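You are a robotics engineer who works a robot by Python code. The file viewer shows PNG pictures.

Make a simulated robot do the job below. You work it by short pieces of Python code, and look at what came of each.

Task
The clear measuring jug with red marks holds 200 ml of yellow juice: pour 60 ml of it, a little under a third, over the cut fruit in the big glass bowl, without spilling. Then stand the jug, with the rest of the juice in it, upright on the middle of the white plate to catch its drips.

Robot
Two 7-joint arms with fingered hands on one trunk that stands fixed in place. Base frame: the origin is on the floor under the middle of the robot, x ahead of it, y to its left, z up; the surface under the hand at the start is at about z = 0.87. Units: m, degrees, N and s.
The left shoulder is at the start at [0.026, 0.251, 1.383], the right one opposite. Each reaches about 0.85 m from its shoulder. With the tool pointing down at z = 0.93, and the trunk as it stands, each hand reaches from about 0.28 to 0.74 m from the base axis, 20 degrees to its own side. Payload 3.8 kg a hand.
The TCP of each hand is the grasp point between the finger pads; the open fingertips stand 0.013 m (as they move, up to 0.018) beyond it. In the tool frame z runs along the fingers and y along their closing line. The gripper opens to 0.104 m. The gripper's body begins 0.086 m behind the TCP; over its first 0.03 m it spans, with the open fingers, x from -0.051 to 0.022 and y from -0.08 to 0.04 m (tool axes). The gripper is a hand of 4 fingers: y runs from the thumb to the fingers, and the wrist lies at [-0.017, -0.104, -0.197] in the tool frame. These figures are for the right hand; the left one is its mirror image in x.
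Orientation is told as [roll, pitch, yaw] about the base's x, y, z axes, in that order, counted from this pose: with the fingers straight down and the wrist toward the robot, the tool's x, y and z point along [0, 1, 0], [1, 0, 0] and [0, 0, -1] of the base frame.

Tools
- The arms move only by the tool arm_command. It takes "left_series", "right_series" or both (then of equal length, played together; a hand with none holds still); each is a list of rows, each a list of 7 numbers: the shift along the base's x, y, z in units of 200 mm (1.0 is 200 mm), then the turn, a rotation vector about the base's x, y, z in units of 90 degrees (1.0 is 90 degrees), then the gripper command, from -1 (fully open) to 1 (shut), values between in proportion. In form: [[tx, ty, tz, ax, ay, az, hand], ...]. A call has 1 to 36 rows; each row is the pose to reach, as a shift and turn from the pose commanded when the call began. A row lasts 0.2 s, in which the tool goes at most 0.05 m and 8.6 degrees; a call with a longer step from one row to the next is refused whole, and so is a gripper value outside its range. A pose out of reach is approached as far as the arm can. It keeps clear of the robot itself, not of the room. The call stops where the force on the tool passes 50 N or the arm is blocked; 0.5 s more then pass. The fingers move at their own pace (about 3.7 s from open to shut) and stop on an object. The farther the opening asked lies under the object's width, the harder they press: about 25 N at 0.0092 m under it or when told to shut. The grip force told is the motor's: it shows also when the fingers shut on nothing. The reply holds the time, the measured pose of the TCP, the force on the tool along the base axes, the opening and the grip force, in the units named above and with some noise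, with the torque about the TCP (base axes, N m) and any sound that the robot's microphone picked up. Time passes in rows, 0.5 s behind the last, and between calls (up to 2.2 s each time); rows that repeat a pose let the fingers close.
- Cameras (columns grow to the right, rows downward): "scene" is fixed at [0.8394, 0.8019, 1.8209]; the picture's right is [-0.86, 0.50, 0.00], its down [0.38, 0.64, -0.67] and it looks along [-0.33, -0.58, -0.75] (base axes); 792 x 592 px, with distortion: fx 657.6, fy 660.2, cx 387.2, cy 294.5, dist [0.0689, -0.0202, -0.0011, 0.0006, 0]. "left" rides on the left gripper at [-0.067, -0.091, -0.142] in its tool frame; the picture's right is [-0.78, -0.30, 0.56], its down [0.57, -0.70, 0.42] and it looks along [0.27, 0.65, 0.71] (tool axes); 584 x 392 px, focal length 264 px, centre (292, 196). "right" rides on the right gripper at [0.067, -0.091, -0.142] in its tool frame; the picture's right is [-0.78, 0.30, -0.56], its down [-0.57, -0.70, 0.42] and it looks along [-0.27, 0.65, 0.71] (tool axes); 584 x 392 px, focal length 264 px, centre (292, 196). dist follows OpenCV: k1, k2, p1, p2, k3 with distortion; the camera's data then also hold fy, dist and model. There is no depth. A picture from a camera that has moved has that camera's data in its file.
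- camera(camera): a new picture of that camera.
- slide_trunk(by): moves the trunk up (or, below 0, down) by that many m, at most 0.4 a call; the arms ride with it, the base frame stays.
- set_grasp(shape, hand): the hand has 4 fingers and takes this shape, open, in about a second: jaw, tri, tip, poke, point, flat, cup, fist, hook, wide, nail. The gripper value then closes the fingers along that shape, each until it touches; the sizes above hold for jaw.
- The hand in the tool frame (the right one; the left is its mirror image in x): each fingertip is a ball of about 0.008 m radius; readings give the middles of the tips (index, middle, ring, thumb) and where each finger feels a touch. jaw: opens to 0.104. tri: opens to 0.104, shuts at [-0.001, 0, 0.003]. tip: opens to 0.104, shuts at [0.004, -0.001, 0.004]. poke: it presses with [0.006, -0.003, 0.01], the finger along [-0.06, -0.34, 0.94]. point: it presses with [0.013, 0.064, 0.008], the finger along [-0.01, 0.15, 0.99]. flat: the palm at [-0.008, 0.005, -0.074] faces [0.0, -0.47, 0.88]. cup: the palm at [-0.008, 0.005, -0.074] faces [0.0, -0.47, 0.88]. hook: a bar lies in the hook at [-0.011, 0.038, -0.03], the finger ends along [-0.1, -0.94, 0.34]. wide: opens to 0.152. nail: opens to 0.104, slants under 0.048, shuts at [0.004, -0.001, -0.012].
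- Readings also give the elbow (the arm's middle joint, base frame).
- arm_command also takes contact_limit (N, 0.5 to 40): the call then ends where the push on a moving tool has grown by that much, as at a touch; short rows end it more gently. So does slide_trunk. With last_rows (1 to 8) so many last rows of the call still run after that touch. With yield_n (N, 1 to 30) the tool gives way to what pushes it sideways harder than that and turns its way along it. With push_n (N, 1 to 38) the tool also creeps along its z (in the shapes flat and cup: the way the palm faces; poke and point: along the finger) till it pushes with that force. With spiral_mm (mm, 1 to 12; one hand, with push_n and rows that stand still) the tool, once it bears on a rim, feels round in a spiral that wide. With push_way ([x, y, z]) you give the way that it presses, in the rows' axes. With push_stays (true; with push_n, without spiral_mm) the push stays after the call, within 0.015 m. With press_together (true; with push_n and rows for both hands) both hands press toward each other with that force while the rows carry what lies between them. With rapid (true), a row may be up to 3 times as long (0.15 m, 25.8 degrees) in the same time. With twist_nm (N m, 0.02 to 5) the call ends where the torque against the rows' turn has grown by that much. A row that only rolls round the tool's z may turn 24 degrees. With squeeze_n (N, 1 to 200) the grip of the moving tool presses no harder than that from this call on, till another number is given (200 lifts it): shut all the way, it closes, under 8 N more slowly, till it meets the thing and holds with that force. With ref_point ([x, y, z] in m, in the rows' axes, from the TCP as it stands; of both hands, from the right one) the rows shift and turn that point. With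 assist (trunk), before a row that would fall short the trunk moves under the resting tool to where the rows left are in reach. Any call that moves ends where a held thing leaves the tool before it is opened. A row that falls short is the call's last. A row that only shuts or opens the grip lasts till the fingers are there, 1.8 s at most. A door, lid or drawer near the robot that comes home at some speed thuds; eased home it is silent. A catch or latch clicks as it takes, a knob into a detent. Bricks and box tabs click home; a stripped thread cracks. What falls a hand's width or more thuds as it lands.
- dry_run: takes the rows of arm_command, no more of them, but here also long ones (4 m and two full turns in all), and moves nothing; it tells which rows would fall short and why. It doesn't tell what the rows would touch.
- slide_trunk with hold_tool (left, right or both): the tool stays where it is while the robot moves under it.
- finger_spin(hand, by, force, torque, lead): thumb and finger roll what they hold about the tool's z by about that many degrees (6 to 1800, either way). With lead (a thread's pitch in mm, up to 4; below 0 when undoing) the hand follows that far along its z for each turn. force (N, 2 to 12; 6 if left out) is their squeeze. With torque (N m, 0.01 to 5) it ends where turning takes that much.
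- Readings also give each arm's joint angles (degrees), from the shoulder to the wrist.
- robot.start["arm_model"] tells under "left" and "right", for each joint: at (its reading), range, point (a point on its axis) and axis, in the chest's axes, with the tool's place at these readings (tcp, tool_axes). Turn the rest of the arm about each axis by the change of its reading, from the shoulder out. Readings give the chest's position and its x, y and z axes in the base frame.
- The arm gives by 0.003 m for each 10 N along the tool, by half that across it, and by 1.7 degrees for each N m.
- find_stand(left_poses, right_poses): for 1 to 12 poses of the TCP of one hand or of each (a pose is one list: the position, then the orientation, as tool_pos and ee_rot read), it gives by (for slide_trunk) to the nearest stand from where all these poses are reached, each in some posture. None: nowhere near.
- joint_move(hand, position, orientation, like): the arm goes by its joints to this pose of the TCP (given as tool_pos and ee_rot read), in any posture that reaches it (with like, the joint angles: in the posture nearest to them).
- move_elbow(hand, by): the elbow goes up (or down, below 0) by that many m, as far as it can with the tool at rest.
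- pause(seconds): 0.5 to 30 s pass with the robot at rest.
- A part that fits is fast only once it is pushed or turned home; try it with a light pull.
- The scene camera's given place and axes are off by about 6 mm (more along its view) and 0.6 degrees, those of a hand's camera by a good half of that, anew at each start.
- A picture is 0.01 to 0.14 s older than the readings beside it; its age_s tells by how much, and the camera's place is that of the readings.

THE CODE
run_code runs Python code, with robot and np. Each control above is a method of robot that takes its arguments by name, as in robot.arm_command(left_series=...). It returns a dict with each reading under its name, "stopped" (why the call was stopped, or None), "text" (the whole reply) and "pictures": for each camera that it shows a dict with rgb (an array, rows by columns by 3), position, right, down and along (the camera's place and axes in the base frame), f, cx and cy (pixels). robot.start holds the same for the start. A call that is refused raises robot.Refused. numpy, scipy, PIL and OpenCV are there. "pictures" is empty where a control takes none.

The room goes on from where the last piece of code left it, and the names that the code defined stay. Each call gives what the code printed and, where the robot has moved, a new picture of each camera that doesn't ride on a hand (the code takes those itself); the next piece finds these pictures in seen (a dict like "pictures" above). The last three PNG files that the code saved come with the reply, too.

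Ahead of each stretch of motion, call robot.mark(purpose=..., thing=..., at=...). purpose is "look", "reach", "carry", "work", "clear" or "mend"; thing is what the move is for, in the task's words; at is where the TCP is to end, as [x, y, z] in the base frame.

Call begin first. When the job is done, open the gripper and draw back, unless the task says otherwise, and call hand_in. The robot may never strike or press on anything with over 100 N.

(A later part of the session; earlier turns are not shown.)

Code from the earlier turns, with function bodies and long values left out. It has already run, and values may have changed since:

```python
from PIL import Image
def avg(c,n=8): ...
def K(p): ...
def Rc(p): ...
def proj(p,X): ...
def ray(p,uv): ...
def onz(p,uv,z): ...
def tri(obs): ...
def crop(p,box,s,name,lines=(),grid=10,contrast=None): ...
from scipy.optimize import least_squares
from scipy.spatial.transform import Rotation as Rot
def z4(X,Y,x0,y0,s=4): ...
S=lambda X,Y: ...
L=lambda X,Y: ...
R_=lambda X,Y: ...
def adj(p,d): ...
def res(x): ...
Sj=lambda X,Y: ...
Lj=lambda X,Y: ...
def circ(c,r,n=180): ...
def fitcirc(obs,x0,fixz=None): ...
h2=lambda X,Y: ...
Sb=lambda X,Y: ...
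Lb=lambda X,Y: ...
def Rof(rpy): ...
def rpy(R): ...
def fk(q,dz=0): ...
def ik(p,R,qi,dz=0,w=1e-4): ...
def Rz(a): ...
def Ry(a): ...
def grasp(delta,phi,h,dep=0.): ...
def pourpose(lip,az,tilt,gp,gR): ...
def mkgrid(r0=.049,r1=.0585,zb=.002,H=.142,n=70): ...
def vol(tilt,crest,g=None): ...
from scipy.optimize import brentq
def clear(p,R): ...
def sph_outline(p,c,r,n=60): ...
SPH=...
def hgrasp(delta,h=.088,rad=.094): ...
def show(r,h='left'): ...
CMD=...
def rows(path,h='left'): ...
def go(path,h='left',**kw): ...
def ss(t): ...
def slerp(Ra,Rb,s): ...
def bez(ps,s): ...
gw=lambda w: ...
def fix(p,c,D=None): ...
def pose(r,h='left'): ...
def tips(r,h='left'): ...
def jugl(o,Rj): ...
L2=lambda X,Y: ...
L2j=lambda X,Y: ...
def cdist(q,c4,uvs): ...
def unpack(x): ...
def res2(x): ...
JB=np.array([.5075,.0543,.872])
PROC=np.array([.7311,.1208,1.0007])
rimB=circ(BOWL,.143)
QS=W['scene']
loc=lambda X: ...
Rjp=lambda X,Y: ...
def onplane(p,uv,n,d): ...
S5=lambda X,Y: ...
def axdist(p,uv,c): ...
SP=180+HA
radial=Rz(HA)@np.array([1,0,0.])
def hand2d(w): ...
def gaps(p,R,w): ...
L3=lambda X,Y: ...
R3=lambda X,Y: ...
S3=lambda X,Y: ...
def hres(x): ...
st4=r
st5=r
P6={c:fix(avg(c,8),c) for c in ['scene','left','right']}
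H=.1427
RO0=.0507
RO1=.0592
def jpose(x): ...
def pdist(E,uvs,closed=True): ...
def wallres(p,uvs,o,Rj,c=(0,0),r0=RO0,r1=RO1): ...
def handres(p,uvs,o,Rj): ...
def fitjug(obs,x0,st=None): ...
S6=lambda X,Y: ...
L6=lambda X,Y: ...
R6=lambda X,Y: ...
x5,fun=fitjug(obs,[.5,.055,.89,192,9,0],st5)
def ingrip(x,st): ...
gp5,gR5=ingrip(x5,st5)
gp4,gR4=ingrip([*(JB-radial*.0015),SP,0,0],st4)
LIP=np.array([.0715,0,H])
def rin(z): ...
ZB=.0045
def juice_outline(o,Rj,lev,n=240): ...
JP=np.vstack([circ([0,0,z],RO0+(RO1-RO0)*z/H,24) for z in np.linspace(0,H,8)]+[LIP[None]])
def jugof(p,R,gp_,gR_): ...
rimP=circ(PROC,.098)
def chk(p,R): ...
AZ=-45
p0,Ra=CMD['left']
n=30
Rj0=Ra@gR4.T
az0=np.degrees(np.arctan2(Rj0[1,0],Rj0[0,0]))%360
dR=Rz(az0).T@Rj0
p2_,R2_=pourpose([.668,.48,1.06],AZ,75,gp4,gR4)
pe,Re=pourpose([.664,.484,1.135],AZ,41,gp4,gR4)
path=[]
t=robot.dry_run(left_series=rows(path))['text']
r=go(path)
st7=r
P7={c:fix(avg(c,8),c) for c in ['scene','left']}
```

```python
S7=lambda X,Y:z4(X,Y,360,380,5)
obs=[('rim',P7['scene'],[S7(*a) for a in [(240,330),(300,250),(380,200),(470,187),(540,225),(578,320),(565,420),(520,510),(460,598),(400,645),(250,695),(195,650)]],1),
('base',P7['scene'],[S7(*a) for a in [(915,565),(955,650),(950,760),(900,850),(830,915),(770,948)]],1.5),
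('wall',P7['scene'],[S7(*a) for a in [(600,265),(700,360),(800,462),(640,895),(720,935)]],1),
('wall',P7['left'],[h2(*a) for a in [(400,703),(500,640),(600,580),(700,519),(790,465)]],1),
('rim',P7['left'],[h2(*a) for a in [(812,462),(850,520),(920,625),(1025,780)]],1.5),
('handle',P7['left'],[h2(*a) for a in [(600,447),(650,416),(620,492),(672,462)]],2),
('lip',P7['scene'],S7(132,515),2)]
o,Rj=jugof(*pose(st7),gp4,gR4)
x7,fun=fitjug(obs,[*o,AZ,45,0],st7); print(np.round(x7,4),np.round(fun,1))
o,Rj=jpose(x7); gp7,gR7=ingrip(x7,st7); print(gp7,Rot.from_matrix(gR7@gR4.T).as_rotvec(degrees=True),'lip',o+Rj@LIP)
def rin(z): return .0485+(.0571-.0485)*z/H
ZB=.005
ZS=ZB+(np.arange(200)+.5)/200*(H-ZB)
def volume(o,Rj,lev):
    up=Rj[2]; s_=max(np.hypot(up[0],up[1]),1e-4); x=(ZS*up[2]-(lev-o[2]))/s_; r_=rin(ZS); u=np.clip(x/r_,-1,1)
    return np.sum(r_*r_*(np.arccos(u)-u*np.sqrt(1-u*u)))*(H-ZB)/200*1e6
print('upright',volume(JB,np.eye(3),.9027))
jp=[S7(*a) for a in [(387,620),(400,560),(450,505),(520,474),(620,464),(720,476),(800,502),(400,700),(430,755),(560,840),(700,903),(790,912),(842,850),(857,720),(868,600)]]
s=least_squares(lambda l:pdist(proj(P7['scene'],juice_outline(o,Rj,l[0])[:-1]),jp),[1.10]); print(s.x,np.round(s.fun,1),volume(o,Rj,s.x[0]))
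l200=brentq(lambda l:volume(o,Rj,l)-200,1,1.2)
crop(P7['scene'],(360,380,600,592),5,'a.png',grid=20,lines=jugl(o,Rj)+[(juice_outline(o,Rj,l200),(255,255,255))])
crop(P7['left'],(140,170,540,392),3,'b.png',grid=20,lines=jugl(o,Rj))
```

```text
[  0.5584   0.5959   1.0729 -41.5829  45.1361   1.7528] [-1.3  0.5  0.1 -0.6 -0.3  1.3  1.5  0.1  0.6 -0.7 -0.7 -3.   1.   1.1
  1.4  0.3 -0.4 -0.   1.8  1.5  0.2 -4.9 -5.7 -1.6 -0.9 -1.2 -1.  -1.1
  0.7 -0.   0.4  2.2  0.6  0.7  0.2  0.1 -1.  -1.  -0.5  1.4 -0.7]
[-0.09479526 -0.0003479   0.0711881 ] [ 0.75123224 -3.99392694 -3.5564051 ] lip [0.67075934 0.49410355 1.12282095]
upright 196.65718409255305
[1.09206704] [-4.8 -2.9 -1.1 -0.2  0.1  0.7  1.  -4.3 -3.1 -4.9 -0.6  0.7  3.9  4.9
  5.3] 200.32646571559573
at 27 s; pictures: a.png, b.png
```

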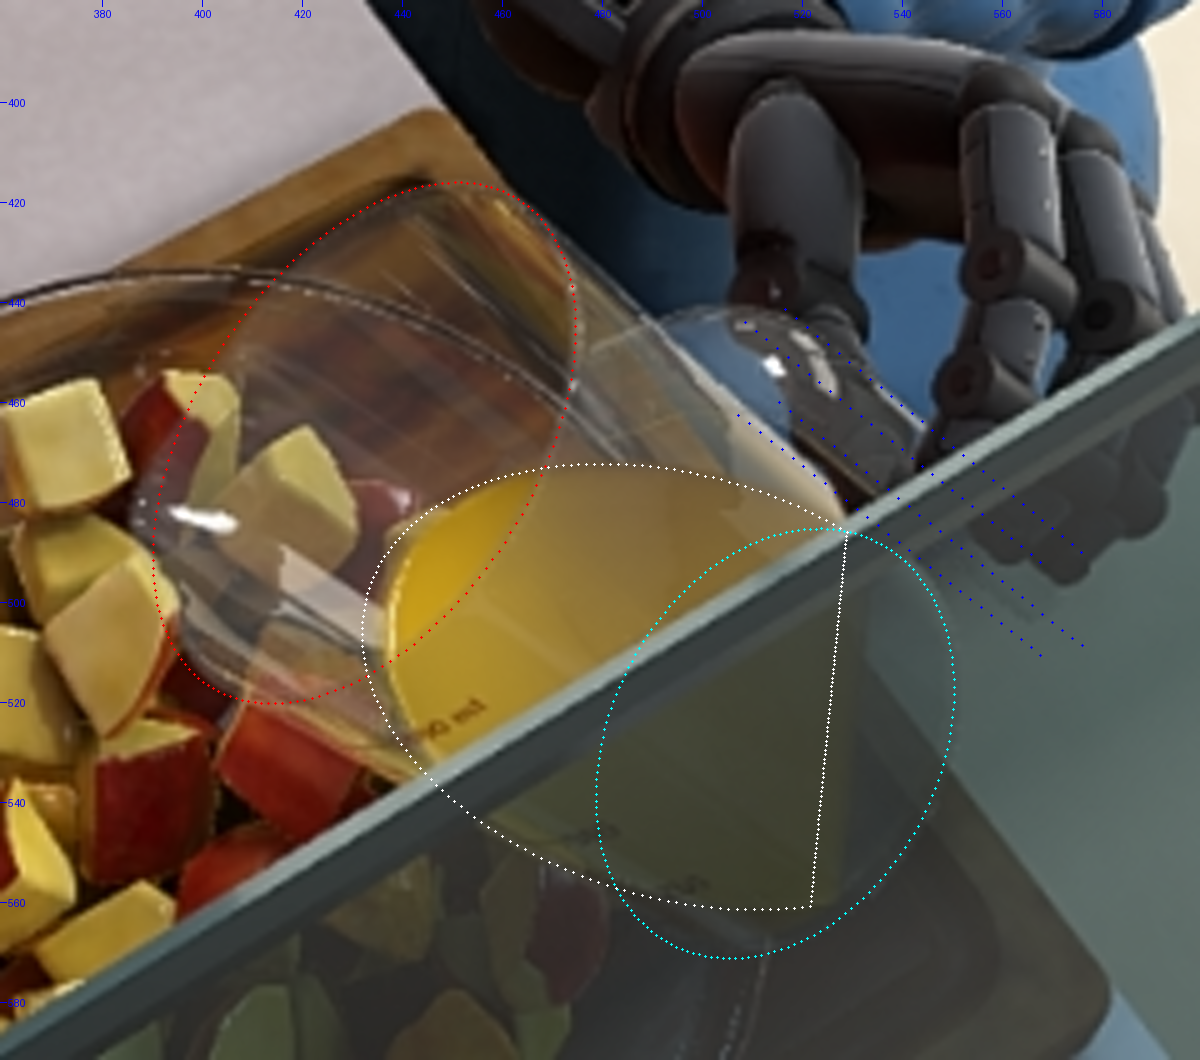

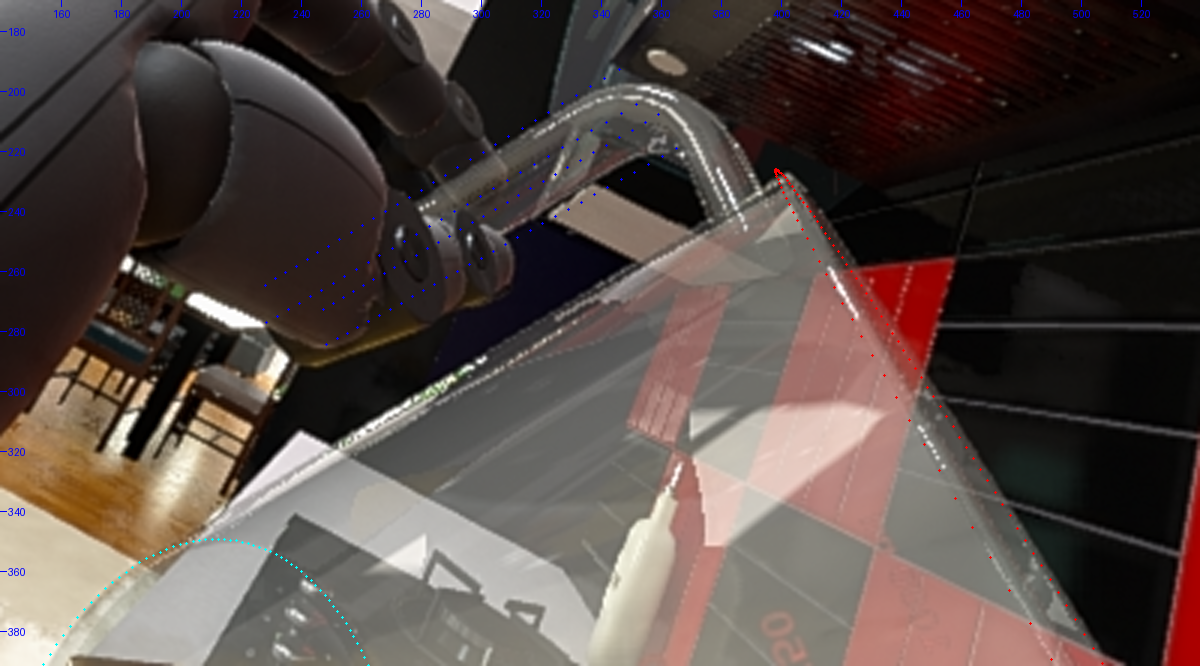

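```python
def yel(p):
    a=p['rgbf']+4; return (a[...,1]-a[...,2])/(a[...,1]+a[...,2])
def asimg(p,a,lo,hi):
    q=dict(p); q['rgbf']=np.repeat(((a-lo)/(hi-lo)*255)[...,None],3,2); return q
P7['scene']=fix(avg('scene',20),'scene')
crop(P7['scene'],(430,470,570,592),8,'a.png',contrast=(35,110))
crop(asimg(P7['scene'],yel(P7['scene']),-.05,.6),(380,410,570,592),6,'b.png')
crop(P7['left'],(140,320,300,392),7,'c.png',lines=[(juice_outline(o,Rj,l200),(0,0,255))])
def jo2(o,Rj,lev,a,b):
    M=Rz(AZ)@Rot.from_euler('xy',[b,a],degrees=True).as_matrix()@Rz(-AZ); c=o+Rj@[.02,0,.04]
    return c+(juice_outline(c+M@(o-c),M@Rj,lev)-c)@M, volume(c+M@(o-c),M@Rj,lev)
s=least_squares(lambda l:pdist(proj(P7['scene'],jo2(o,Rj,*l)[0][:-1]),jp),[1.092,0,0],x_scale=[.001,1,1]); print(s.x,np.round(s.fun,1),jo2(o,Rj,*s.x)[1])
print(proj(P7['left'],jo2(o,Rj,*s.x)[0][110:131:10]),proj(P7['left'],juice_outline(o,Rj,l200)[110:131:10]))
```

```text
[1.09184198 0.00953852 0.00540925] [-4.6 -2.7 -0.9 -0.1  0.2  0.8  1.1 -4.1 -3.1 -4.9 -0.7  0.6  5.   5.5
  5.3] 198.28278333492344
[[234.91676165 401.38718596]
 [221.85933768 401.09447415]
 [207.61282454 400.7751062 ]] [[235.25132196 401.24298312]
 [222.19572267 400.94451969]
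 [207.95023038 400.61885416]]
at 27 s; pictures: a.png, b.png, c.png
```

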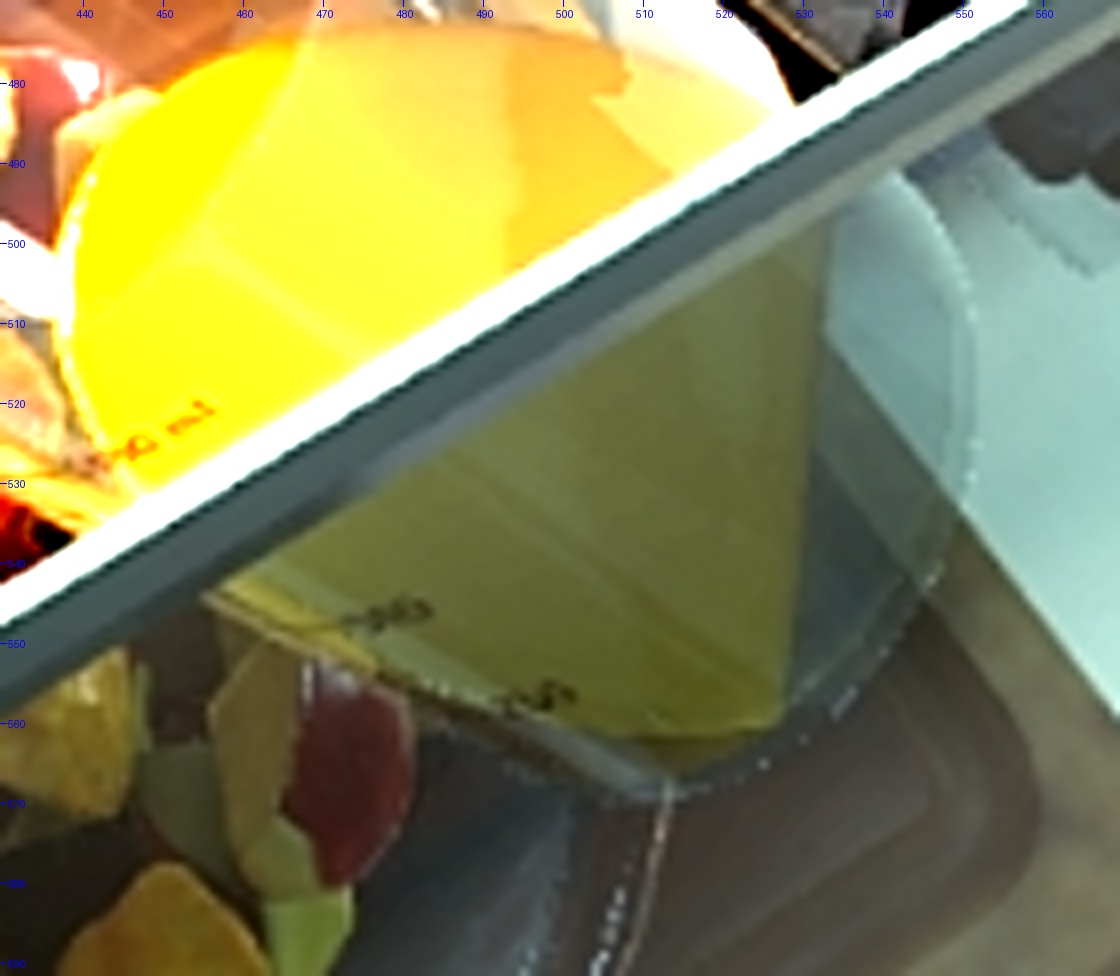

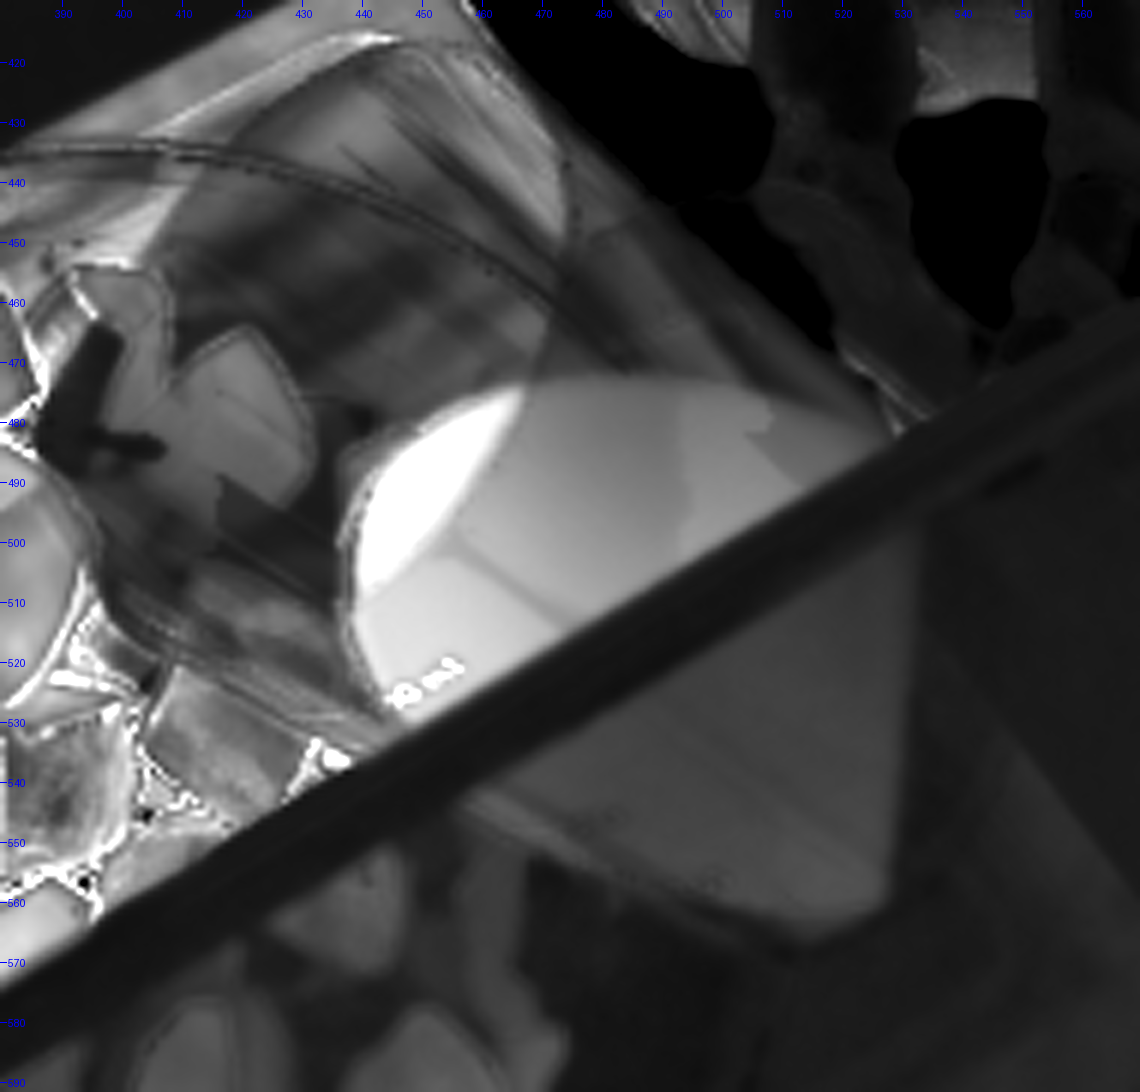

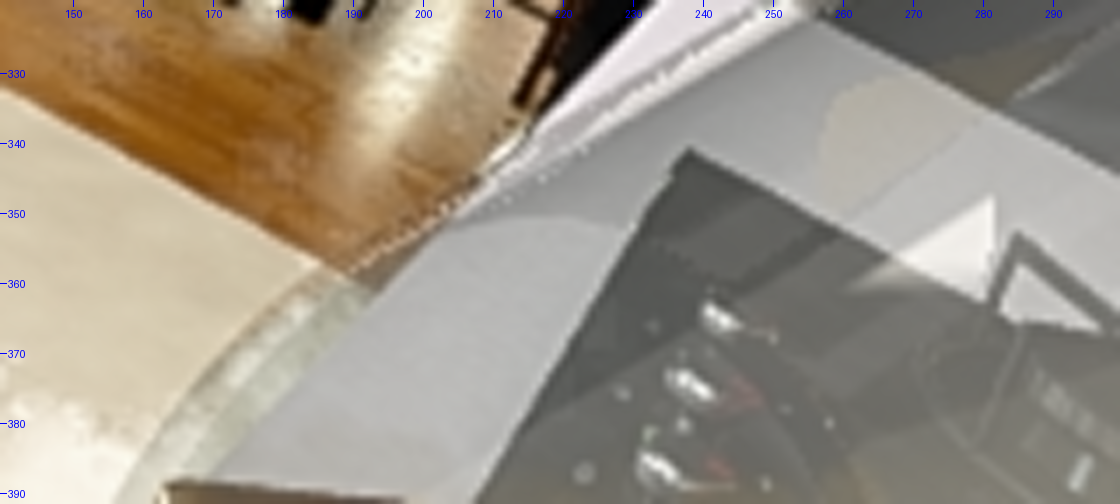

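```python
def outline_local(up,d,n=160):
    # plane up.X=d in jug frame
    k=(rin(H)-rin(0))/H; s_=np.hypot(up[0],up[1]); ph=np.arctan2(-up[1],-up[0])
    c=np.clip((up[2]*ZB-d)/(max(s_,1e-6)*rin(ZB)),-1,1); tm=np.arccos(c)
    t=np.linspace(-tm,tm,n); a=-s_*np.cos(t); z=(d-a*rin(0))/(up[2]+a*k)
    X=np.c_[rin(z)*np.cos(t+ph),rin(z)*np.sin(t+ph),z]
    if tm<np.pi-1e-3: X=np.vstack([X,np.linspace(X[-1],X[0],40)[1:-1]])
    else: X=X[:-1]
    return X
def vol_local(up,d):
    s_=max(np.hypot(up[0],up[1]),1e-4); x=(ZS*up[2]-d)/s_; r_=rin(ZS); u=np.clip(x/r_,-1,1)
    return np.sum(r_*r_*(np.arccos(u)-u*np.sqrt(1-u*u)))*(H-ZB)/200*1e6
def dofv(up,v): return brentq(lambda d:vol_local(up,d)-v,-.06,.15,xtol=1e-12)
def upvec(Rj,a=0,b=0): return Rj.T@(Rz(AZ)@Rot.from_euler('xy',[b,a],degrees=True).as_matrix()@[0,0,1.])
def jres(x,obs,st=None):
    o,Rj=jpose(x); r_=[]; up=upvec(Rj,x[7],x[8])
    for kind,p,uvs,s in obs:
        if kind=='rim': r_+=list(pdist(proj(p,o+circ([0,0,H],.0595)@Rj.T),uvs)/s)
        if kind=='base': r_+=list(pdist(proj(p,o+circ([0,0,.001],.050)@Rj.T),uvs)/s)
        if kind=='wall': r_+=list(wallres(p,uvs,o,Rj)/s)
        if kind=='handle': r_+=list(handres(p,uvs,o,Rj)/s)
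        if kind=='lip': r_+=list((proj(p,o+Rj@LIP)[0]-uvs)/s)
        if kind=='juice': r_+=list(pdist(proj(p,o+outline_local(up,dofv(up,x[6]))@Rj.T),uvs)/s)
    if st is not None:
        t=(tips(st)-o)@Rj; r_+=list((((t[0]+t[1])/4+t[3]/2)-[-.0945,0,.072])/[.001,.002,.002])
    return np.array(r_)
def fitall(obs,x0,st=None,slosh=.1):
    sc=np.array([.01,.01,.01,5,5,5,20,5,5]); x0=np.array(x0,float)
    f=lambda y:np.r_[jres(x0+y*sc,obs,st),(x0+y*sc)[7:]/slosh]
    def jac(y):
        return np.array([(f(y+e*1e-3)-f(y-e*1e-3))/2e-3 for e in np.eye(9)]).T
    s=least_squares(f,np.zeros(9),jac=jac,loss='soft_l1')
    sd=np.sqrt(np.diag(np.linalg.inv(s.jac.T@s.jac)))*sc
    return x0+s.x*sc,s.fun,sd
S8=lambda X,Y:z4(X,Y,430,470,8)
obs[2]=('wall',P7['scene'],[S7(600,265),S7(700,360),S7(800,462),S8(205,600),S8(540,782)],1)
jp=[S8(*a) for a in [(55,290),(80,180),(150,105),(290,38),(440,24),(600,42),(740,88),(75,400),(130,490),(290,598),(420,665),(560,722),(660,738),(750,728),(790,670),(810,480),(830,260)]]
for sl in [.1,10]:
    x,fun,sd=fitall(obs+[('juice',P7['scene'],jp,.7)],[*x7,200,0,0],st7,sl); print(np.round(x,4),np.round(sd,4),np.round(fun,1),np.sum(fun**2))
```

```text
[  0.5553   0.5963   1.0732 -42.1765  45.9969   0.7527 188.5175   0.1285
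   0.0014] [0.0007 0.0007 0.0009 0.656  0.4267 0.6328 5.7911 0.2036 0.0992] [-0.2  1.3  0.3 -1.  -1.   0.8  1.1 -0.2  0.2 -1.1 -0.4 -1.7 -0.6 -0.3
  0.3 -0.4 -0.7  0.3  0.9  0.1 -1.6 -0.1 -0.5 -5.1 -4.  -3.7 -2.8 -2.2
  1.5  1.   2.   4.9  0.3  0.6  0.4  0.1  0.  -1.5 -2.5 -1.3 -1.   0.2
 -0.   0.3  0.3 -1.7 -1.3 -4.8 -3.9 -0.3  0.9 -0.3  5.7  6.8  7.5  0.4
  1.1 -0.7  1.3  0. ] 309.45676241073005
[  0.5572   0.5966   1.073  -42.0178  45.7294   1.6337 204.8159   4.238
  -1.3643] [0.0007 0.0007 0.0007 0.6525 0.4454 0.6402 3.0228 0.5251 0.7283] [-0.6  1.1  0.4 -0.7 -0.6  1.3  1.6  0.4  0.9 -0.4 -0.3 -2.5  0.4  0.4
  0.7 -0.2 -0.8 -0.2  1.5  1.  -0.5 -1.  -1.9 -3.  -2.1 -2.  -1.5 -1.3
  1.1  0.3  0.8  3.2  0.5  0.7  0.3  0.1 -0.5 -1.2 -0.3  1.2  0.6  0.
 -1.  -0.7  0.  -0.9 -1.8 -6.5 -5.4 -0.8  1.6  1.9  0.7  0.6 -0.2 -0.2
  1.3 -0.8  0.4 -0.1] 149.29669249525503
at 27 s; pictures: none, as the robot has not moved
```

```python
x7=x; gp7,gR7=ingrip(x7,st7); AZ=-43
def tiltto(lip,tilt,n,gp_,gR_,hold=0,roll=0,dry=False):
    p0,Ra=CMD['left']; o,Rj=jugof(p0,Ra,gp_,gR_); l0=o+Rj@LIP
    Rt=Rz(AZ)@Rot.from_euler('x',roll,degrees=True).as_matrix()@Ry(tilt); path=[]
    for i in range(1,n+1):
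        s_=ss(i/n); Ri=slerp(Rj,Rt,s_); li=l0+(np.array(lip)-l0)*s_
        path.append((li+Ri@(gp_-LIP),Ri@gR_,1.0))
    path+=[path[-1]]*hold
    o,Rj=jugof(*path[-1][:2],gp_,gR_); X=o+JP@Rj.T
    print('low %.3f rim %.3f hand %.3f'%(X[:,2].min(),np.linalg.norm(X[:,None]-rimB[None],axis=2).min(),min(clear(*path[-1][:2]))))
    if dry: return path
    robot.mark(purpose='work',thing='measuring jug',at=list(map(float,path[-1][0])))
    return go(path)
r=tiltto([.672,.486,1.088],55.5,10,gp7,gR7)
r=robot.pause(seconds=6); show(r); st8=r
P8={c:fix(avg(c,16),c) for c in ['scene','left']}
o,Rj=jugof(*pose(st8),gp7,gR7); up=Rj[2]
crop(P8['scene'],(370,400,570,592),6,'a.png',grid=20,lines=jugl(o,Rj)[:2]+[(o+outline_local(up,dofv(up,200))@Rj.T,(255,255,255))])
crop(P8['scene'],(400,460,560,592),8,'b.png',contrast=(30,150))
crop(P8['left'],(140,170,540,392),3,'c.png',grid=20,lines=jugl(o,Rj))
```

```text
low 1.024 rim 0.031 hand 0.062
t 28.8 stopped None {'tool_pos': [0.5582, 0.5901, 1.1831], 'ee_rot': [-95.3, -51.0, 143.6], 'contact_force': [0.1, 0.3, -2.9], 'ft_torque': [0.09, 0.1, -0.04], 'width': 0.0035, 'finger_force': 24.5, 'shape': 'jaw', 'fingertips': [[-0.0078, 0.0102, 0.0021], [0.0111, 0.0112, 0.0039], [0.0309, 0.012, -0.0014], [-0.0003, -0.0096, 0.0034]], 'touch': [[-0.0065, 0.0052, 0.0036], [0.0113, 0.005, 0.0024], [0.0309, 0.0057, -0.0012], [-0.0004, -0.0043, 0.0038]], 'joint angles': [29.4, 31.7, -3.1, 94.1, -81.6, -69.7, 117.9], 'elbow': [0.1907, 0.4146, 0.9733]}
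["left joints allow a turn about the tool's z of: [360.0, -290.0]", 'trunk travel left (down, up): [-0.364, 0.393]', 'chest position: [0.0361, 0.0007, 1.2122]']
cmd [0.5597 0.59   1.1842] [-95.4 -51.  143.6]
t 34.8 stopped None {'tool_pos': [0.5578, 0.5904, 1.1835], 'ee_rot': [-95.3, -51.0, 143.7], 'contact_force': [0.0, -0.3, -4.2], 'mean force': [0.06, 0.04, -3.63], 'ft_torque': [0.09, 0.14, -0.02], 'width': 0.0036, 'finger_force': 25.0, 'shape': 'jaw', 'fingertips': [[-0.0078, 0.0102, 0.0021], [0.0111, 0.0112, 0.0039], [0.0311, 0.0131, 0.0001], [-0.0003, -0.0096, 0.0034]], 'touch': [[-0.0068, 0.0051, 0.0015], [0.011, 0.0066, 0.0031], [0.0314, 0.0071, 0.0], [0.0, -0.0038, 0.0023]], 'joint angles': [29.3, 31.7, -3.1, 94.2, -81.6, -69.7, 117.8], 'elbow': [0.1907, 0.4146, 0.9733]}
['trunk travel left (down, up): [-0.364, 0.393]', 'chest position: [0.0361, 0.0008, 1.2122]']
at 36 s; pictures: scene, a.png, b.png, c.png
```

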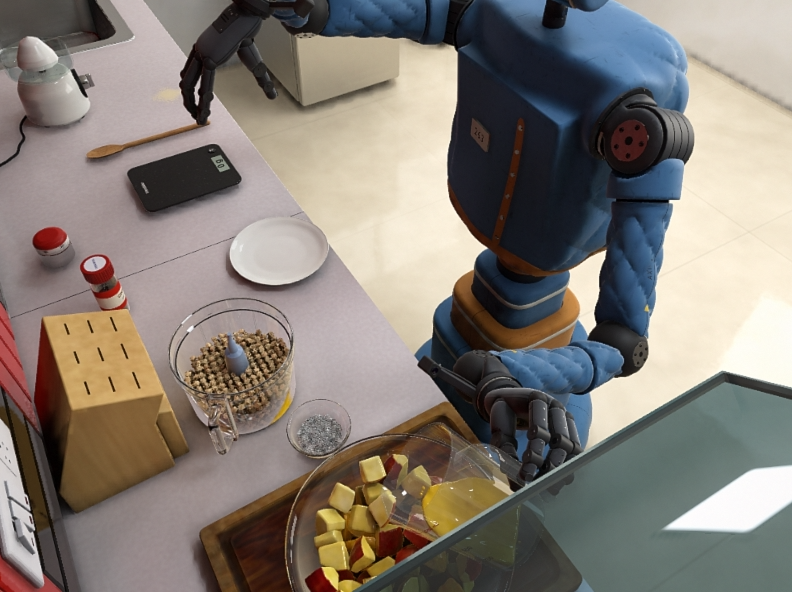

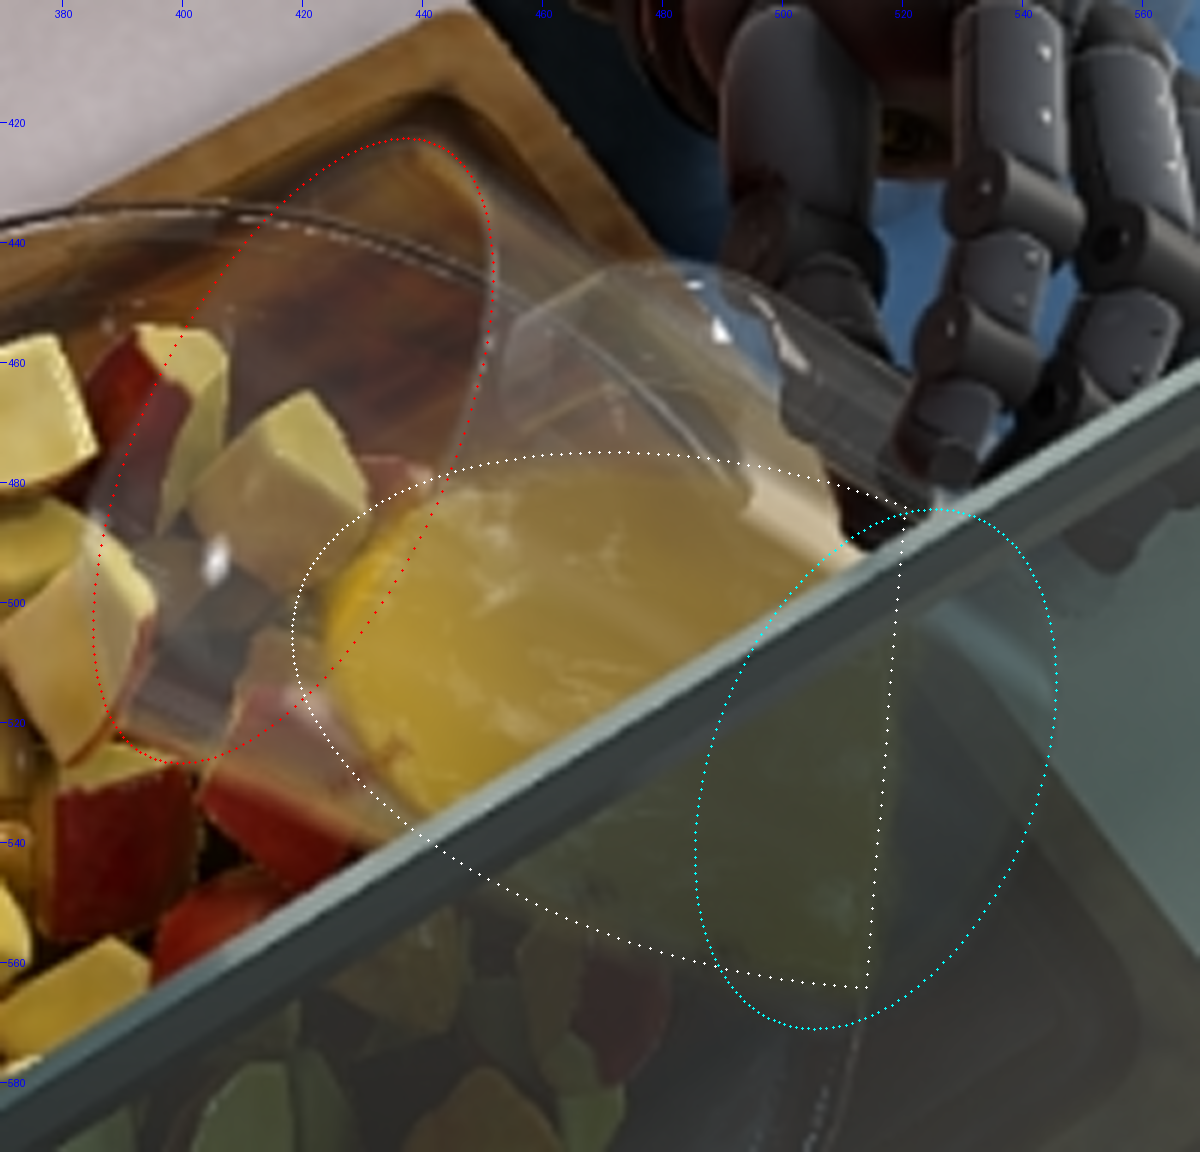

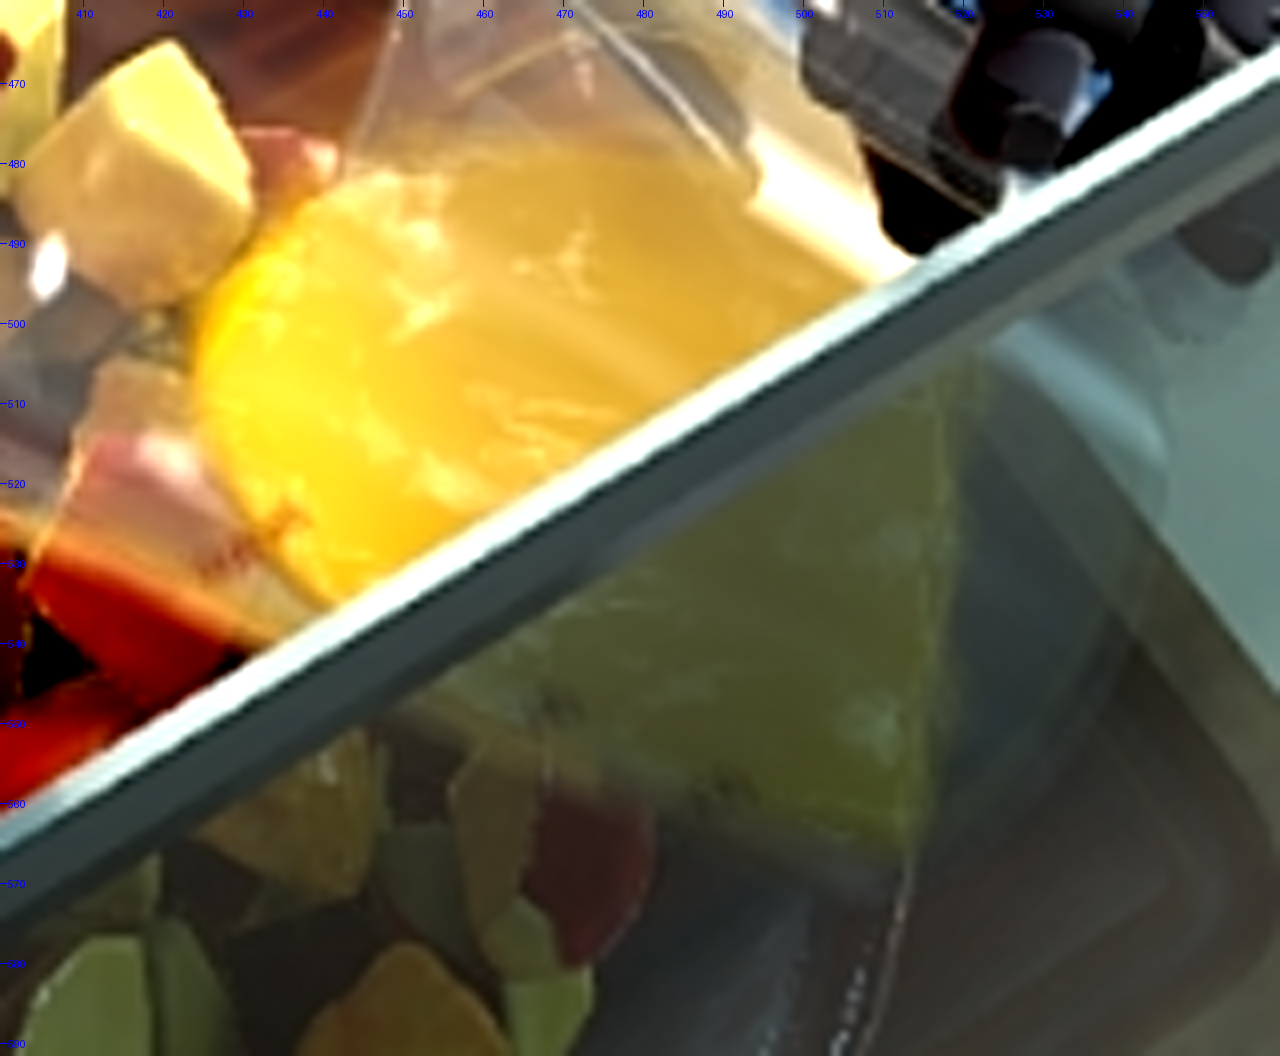

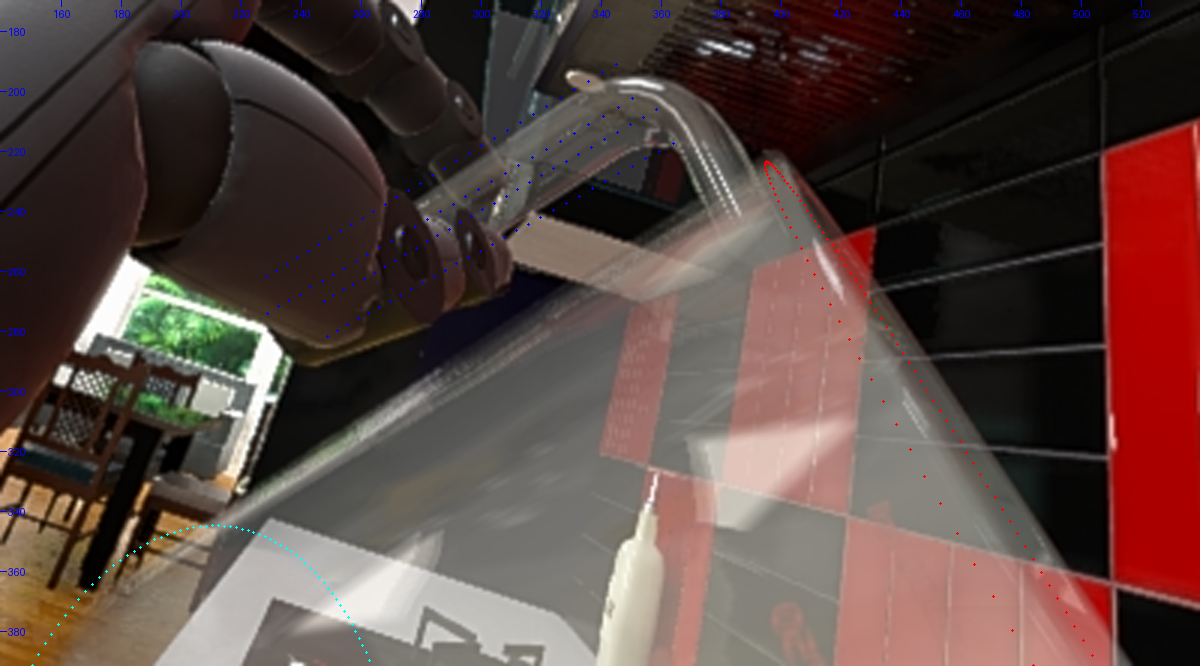

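```python
def seq(c,n): return [robot.camera(camera=c)['pictures'][c] for i in range(n)]
FL=seq('left',30)
xt=np.stack([f['rgb'][260:320,300] for f in FL],1); xt2=np.stack([f['rgb'][300,430:490] for f in FL],1)
Image.fromarray(np.hstack([xt,xt2])).resize((1200,600),Image.NEAREST).save('a.png')
print([f['age_s'] for f in FL])
FS=seq('scene',12)
Image.fromarray(np.vstack([np.hstack([f['rgb'][410:590,375:555] for f in FS[i*4:i*4+4]]) for i in range(3)])).resize((1440,1080),Image.BICUBIC).save('b.png')
```

```text
[0.035, 0.042, 0.029, 0.026, 0.032, 0.029, 0.036, 0.042, 0.039, 0.046, 0.052, 0.026, 0.046, 0.042, 0.049, 0.046, 0.052, 0.026, 0.022, 0.019, 0.049, 0.046, 0.042, 0.049, 0.023, 0.019, 0.049, 0.046, 0.043, 0.049]
at 40 s; pictures: a.png, b.png
```

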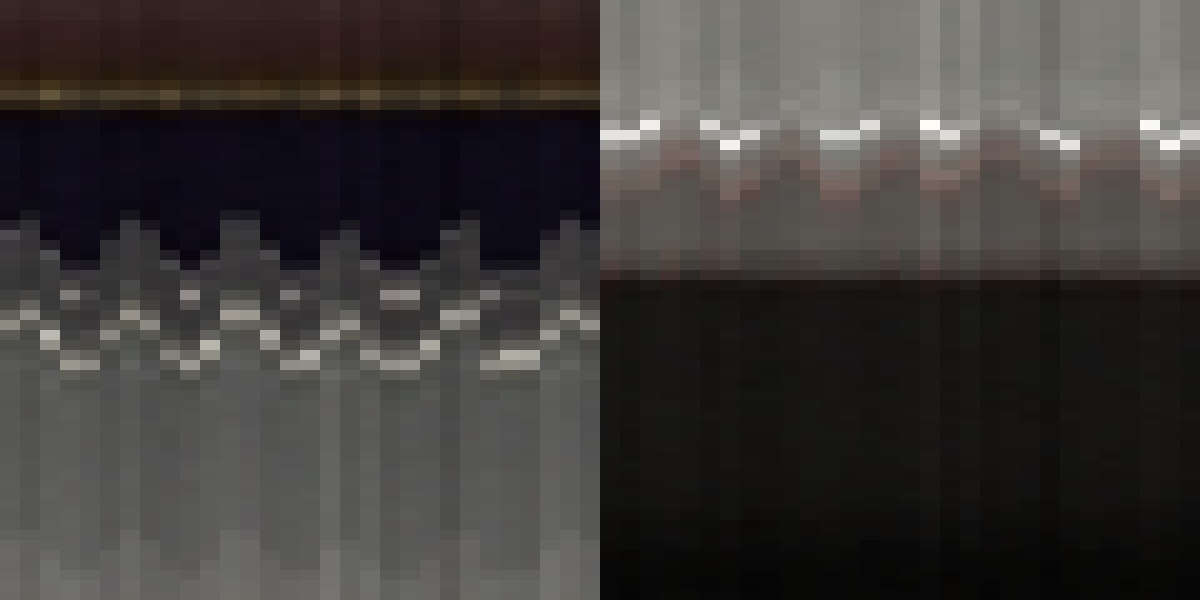

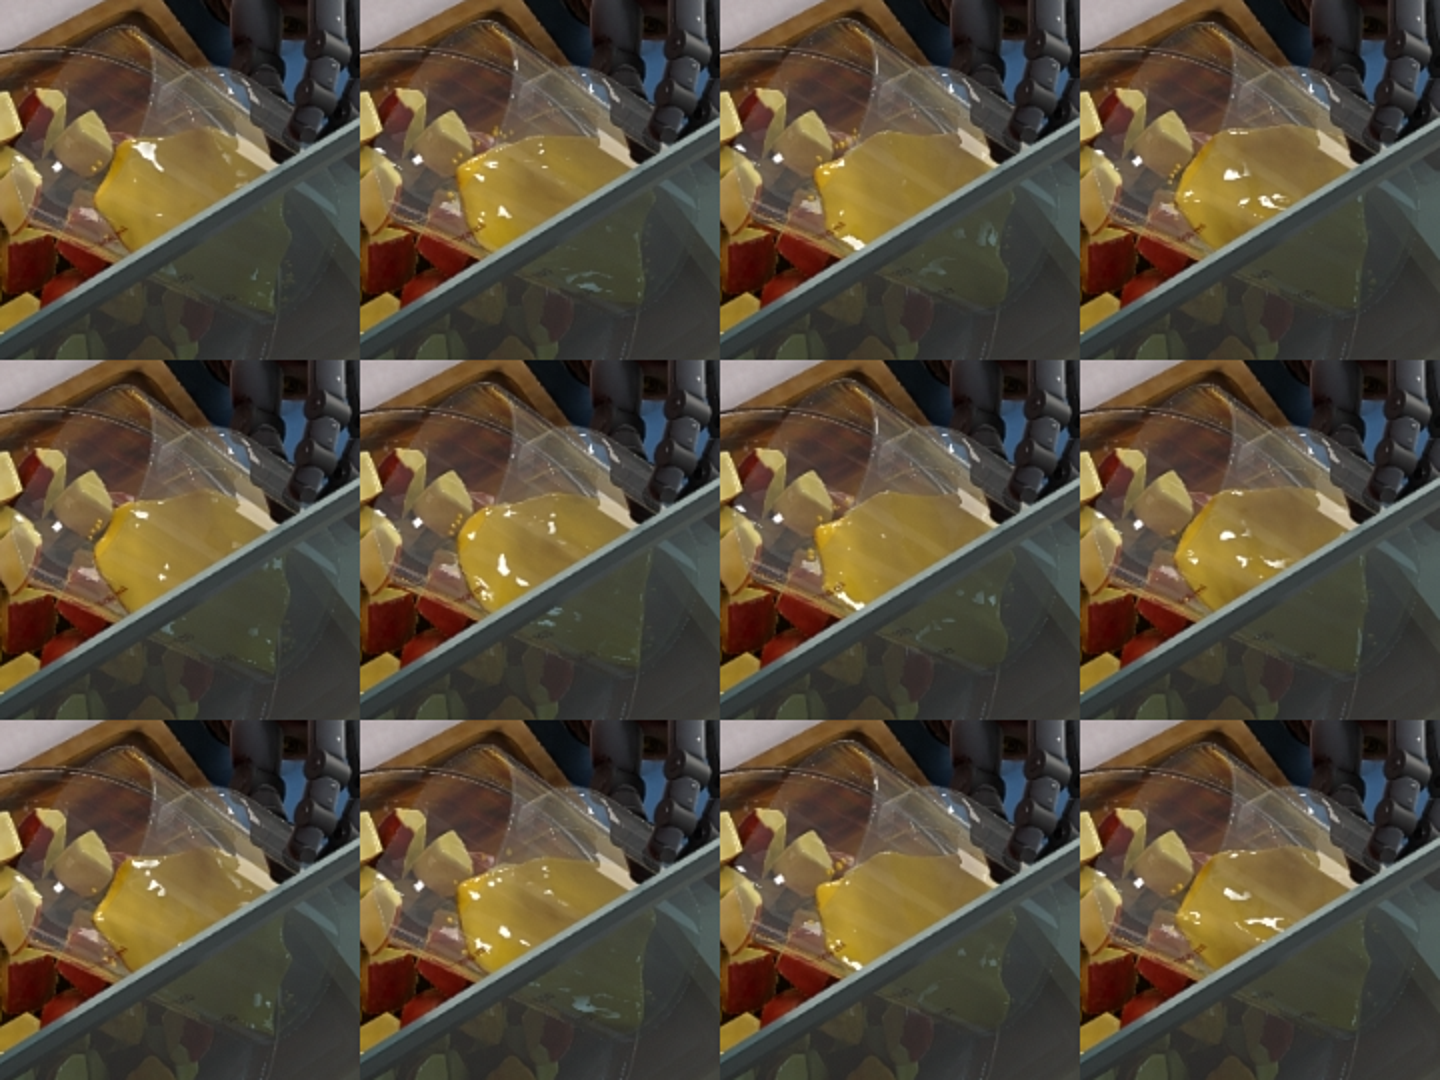

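```python
FL2=seq('left',22)
def meanp(F,c):
    p=dict(F[-1]); p['rgbf']=np.mean([f['rgb'].astype(float) for f in F],0); p['rgb']=p['rgbf'].astype(np.uint8); return fix(p,c)
def xt(F): return np.vstack([np.stack([f['rgb'][265:305,300] for f in F],1),np.stack([f['rgb'][320:360,220] for f in F],1),np.stack([f['rgb'][180:220,355] for f in F],1),np.stack([f['rgb'][345,470:510] for f in F],1),np.stack([f['rgb'][255,290:330] for f in F],1)])
Image.fromarray(xt(FL+FL2)).resize((1040,1000),Image.NEAREST).save('a.png')
Image.fromarray(np.vstack([np.hstack([f['rgb'][170:392,150:530] for f in FL2[i*2:i*2+2]]) for i in range(3)])).resize((1520,1332),Image.BICUBIC).save('b.png')
print(np.round(np.std([f['position'] for f in FL2],0),5),np.round(np.std([f['along'] for f in FL2],0),5))
```

```text
[0. 0. 0.] [0.      0.      0.00005]
at 43 s; pictures: a.png, b.png
```

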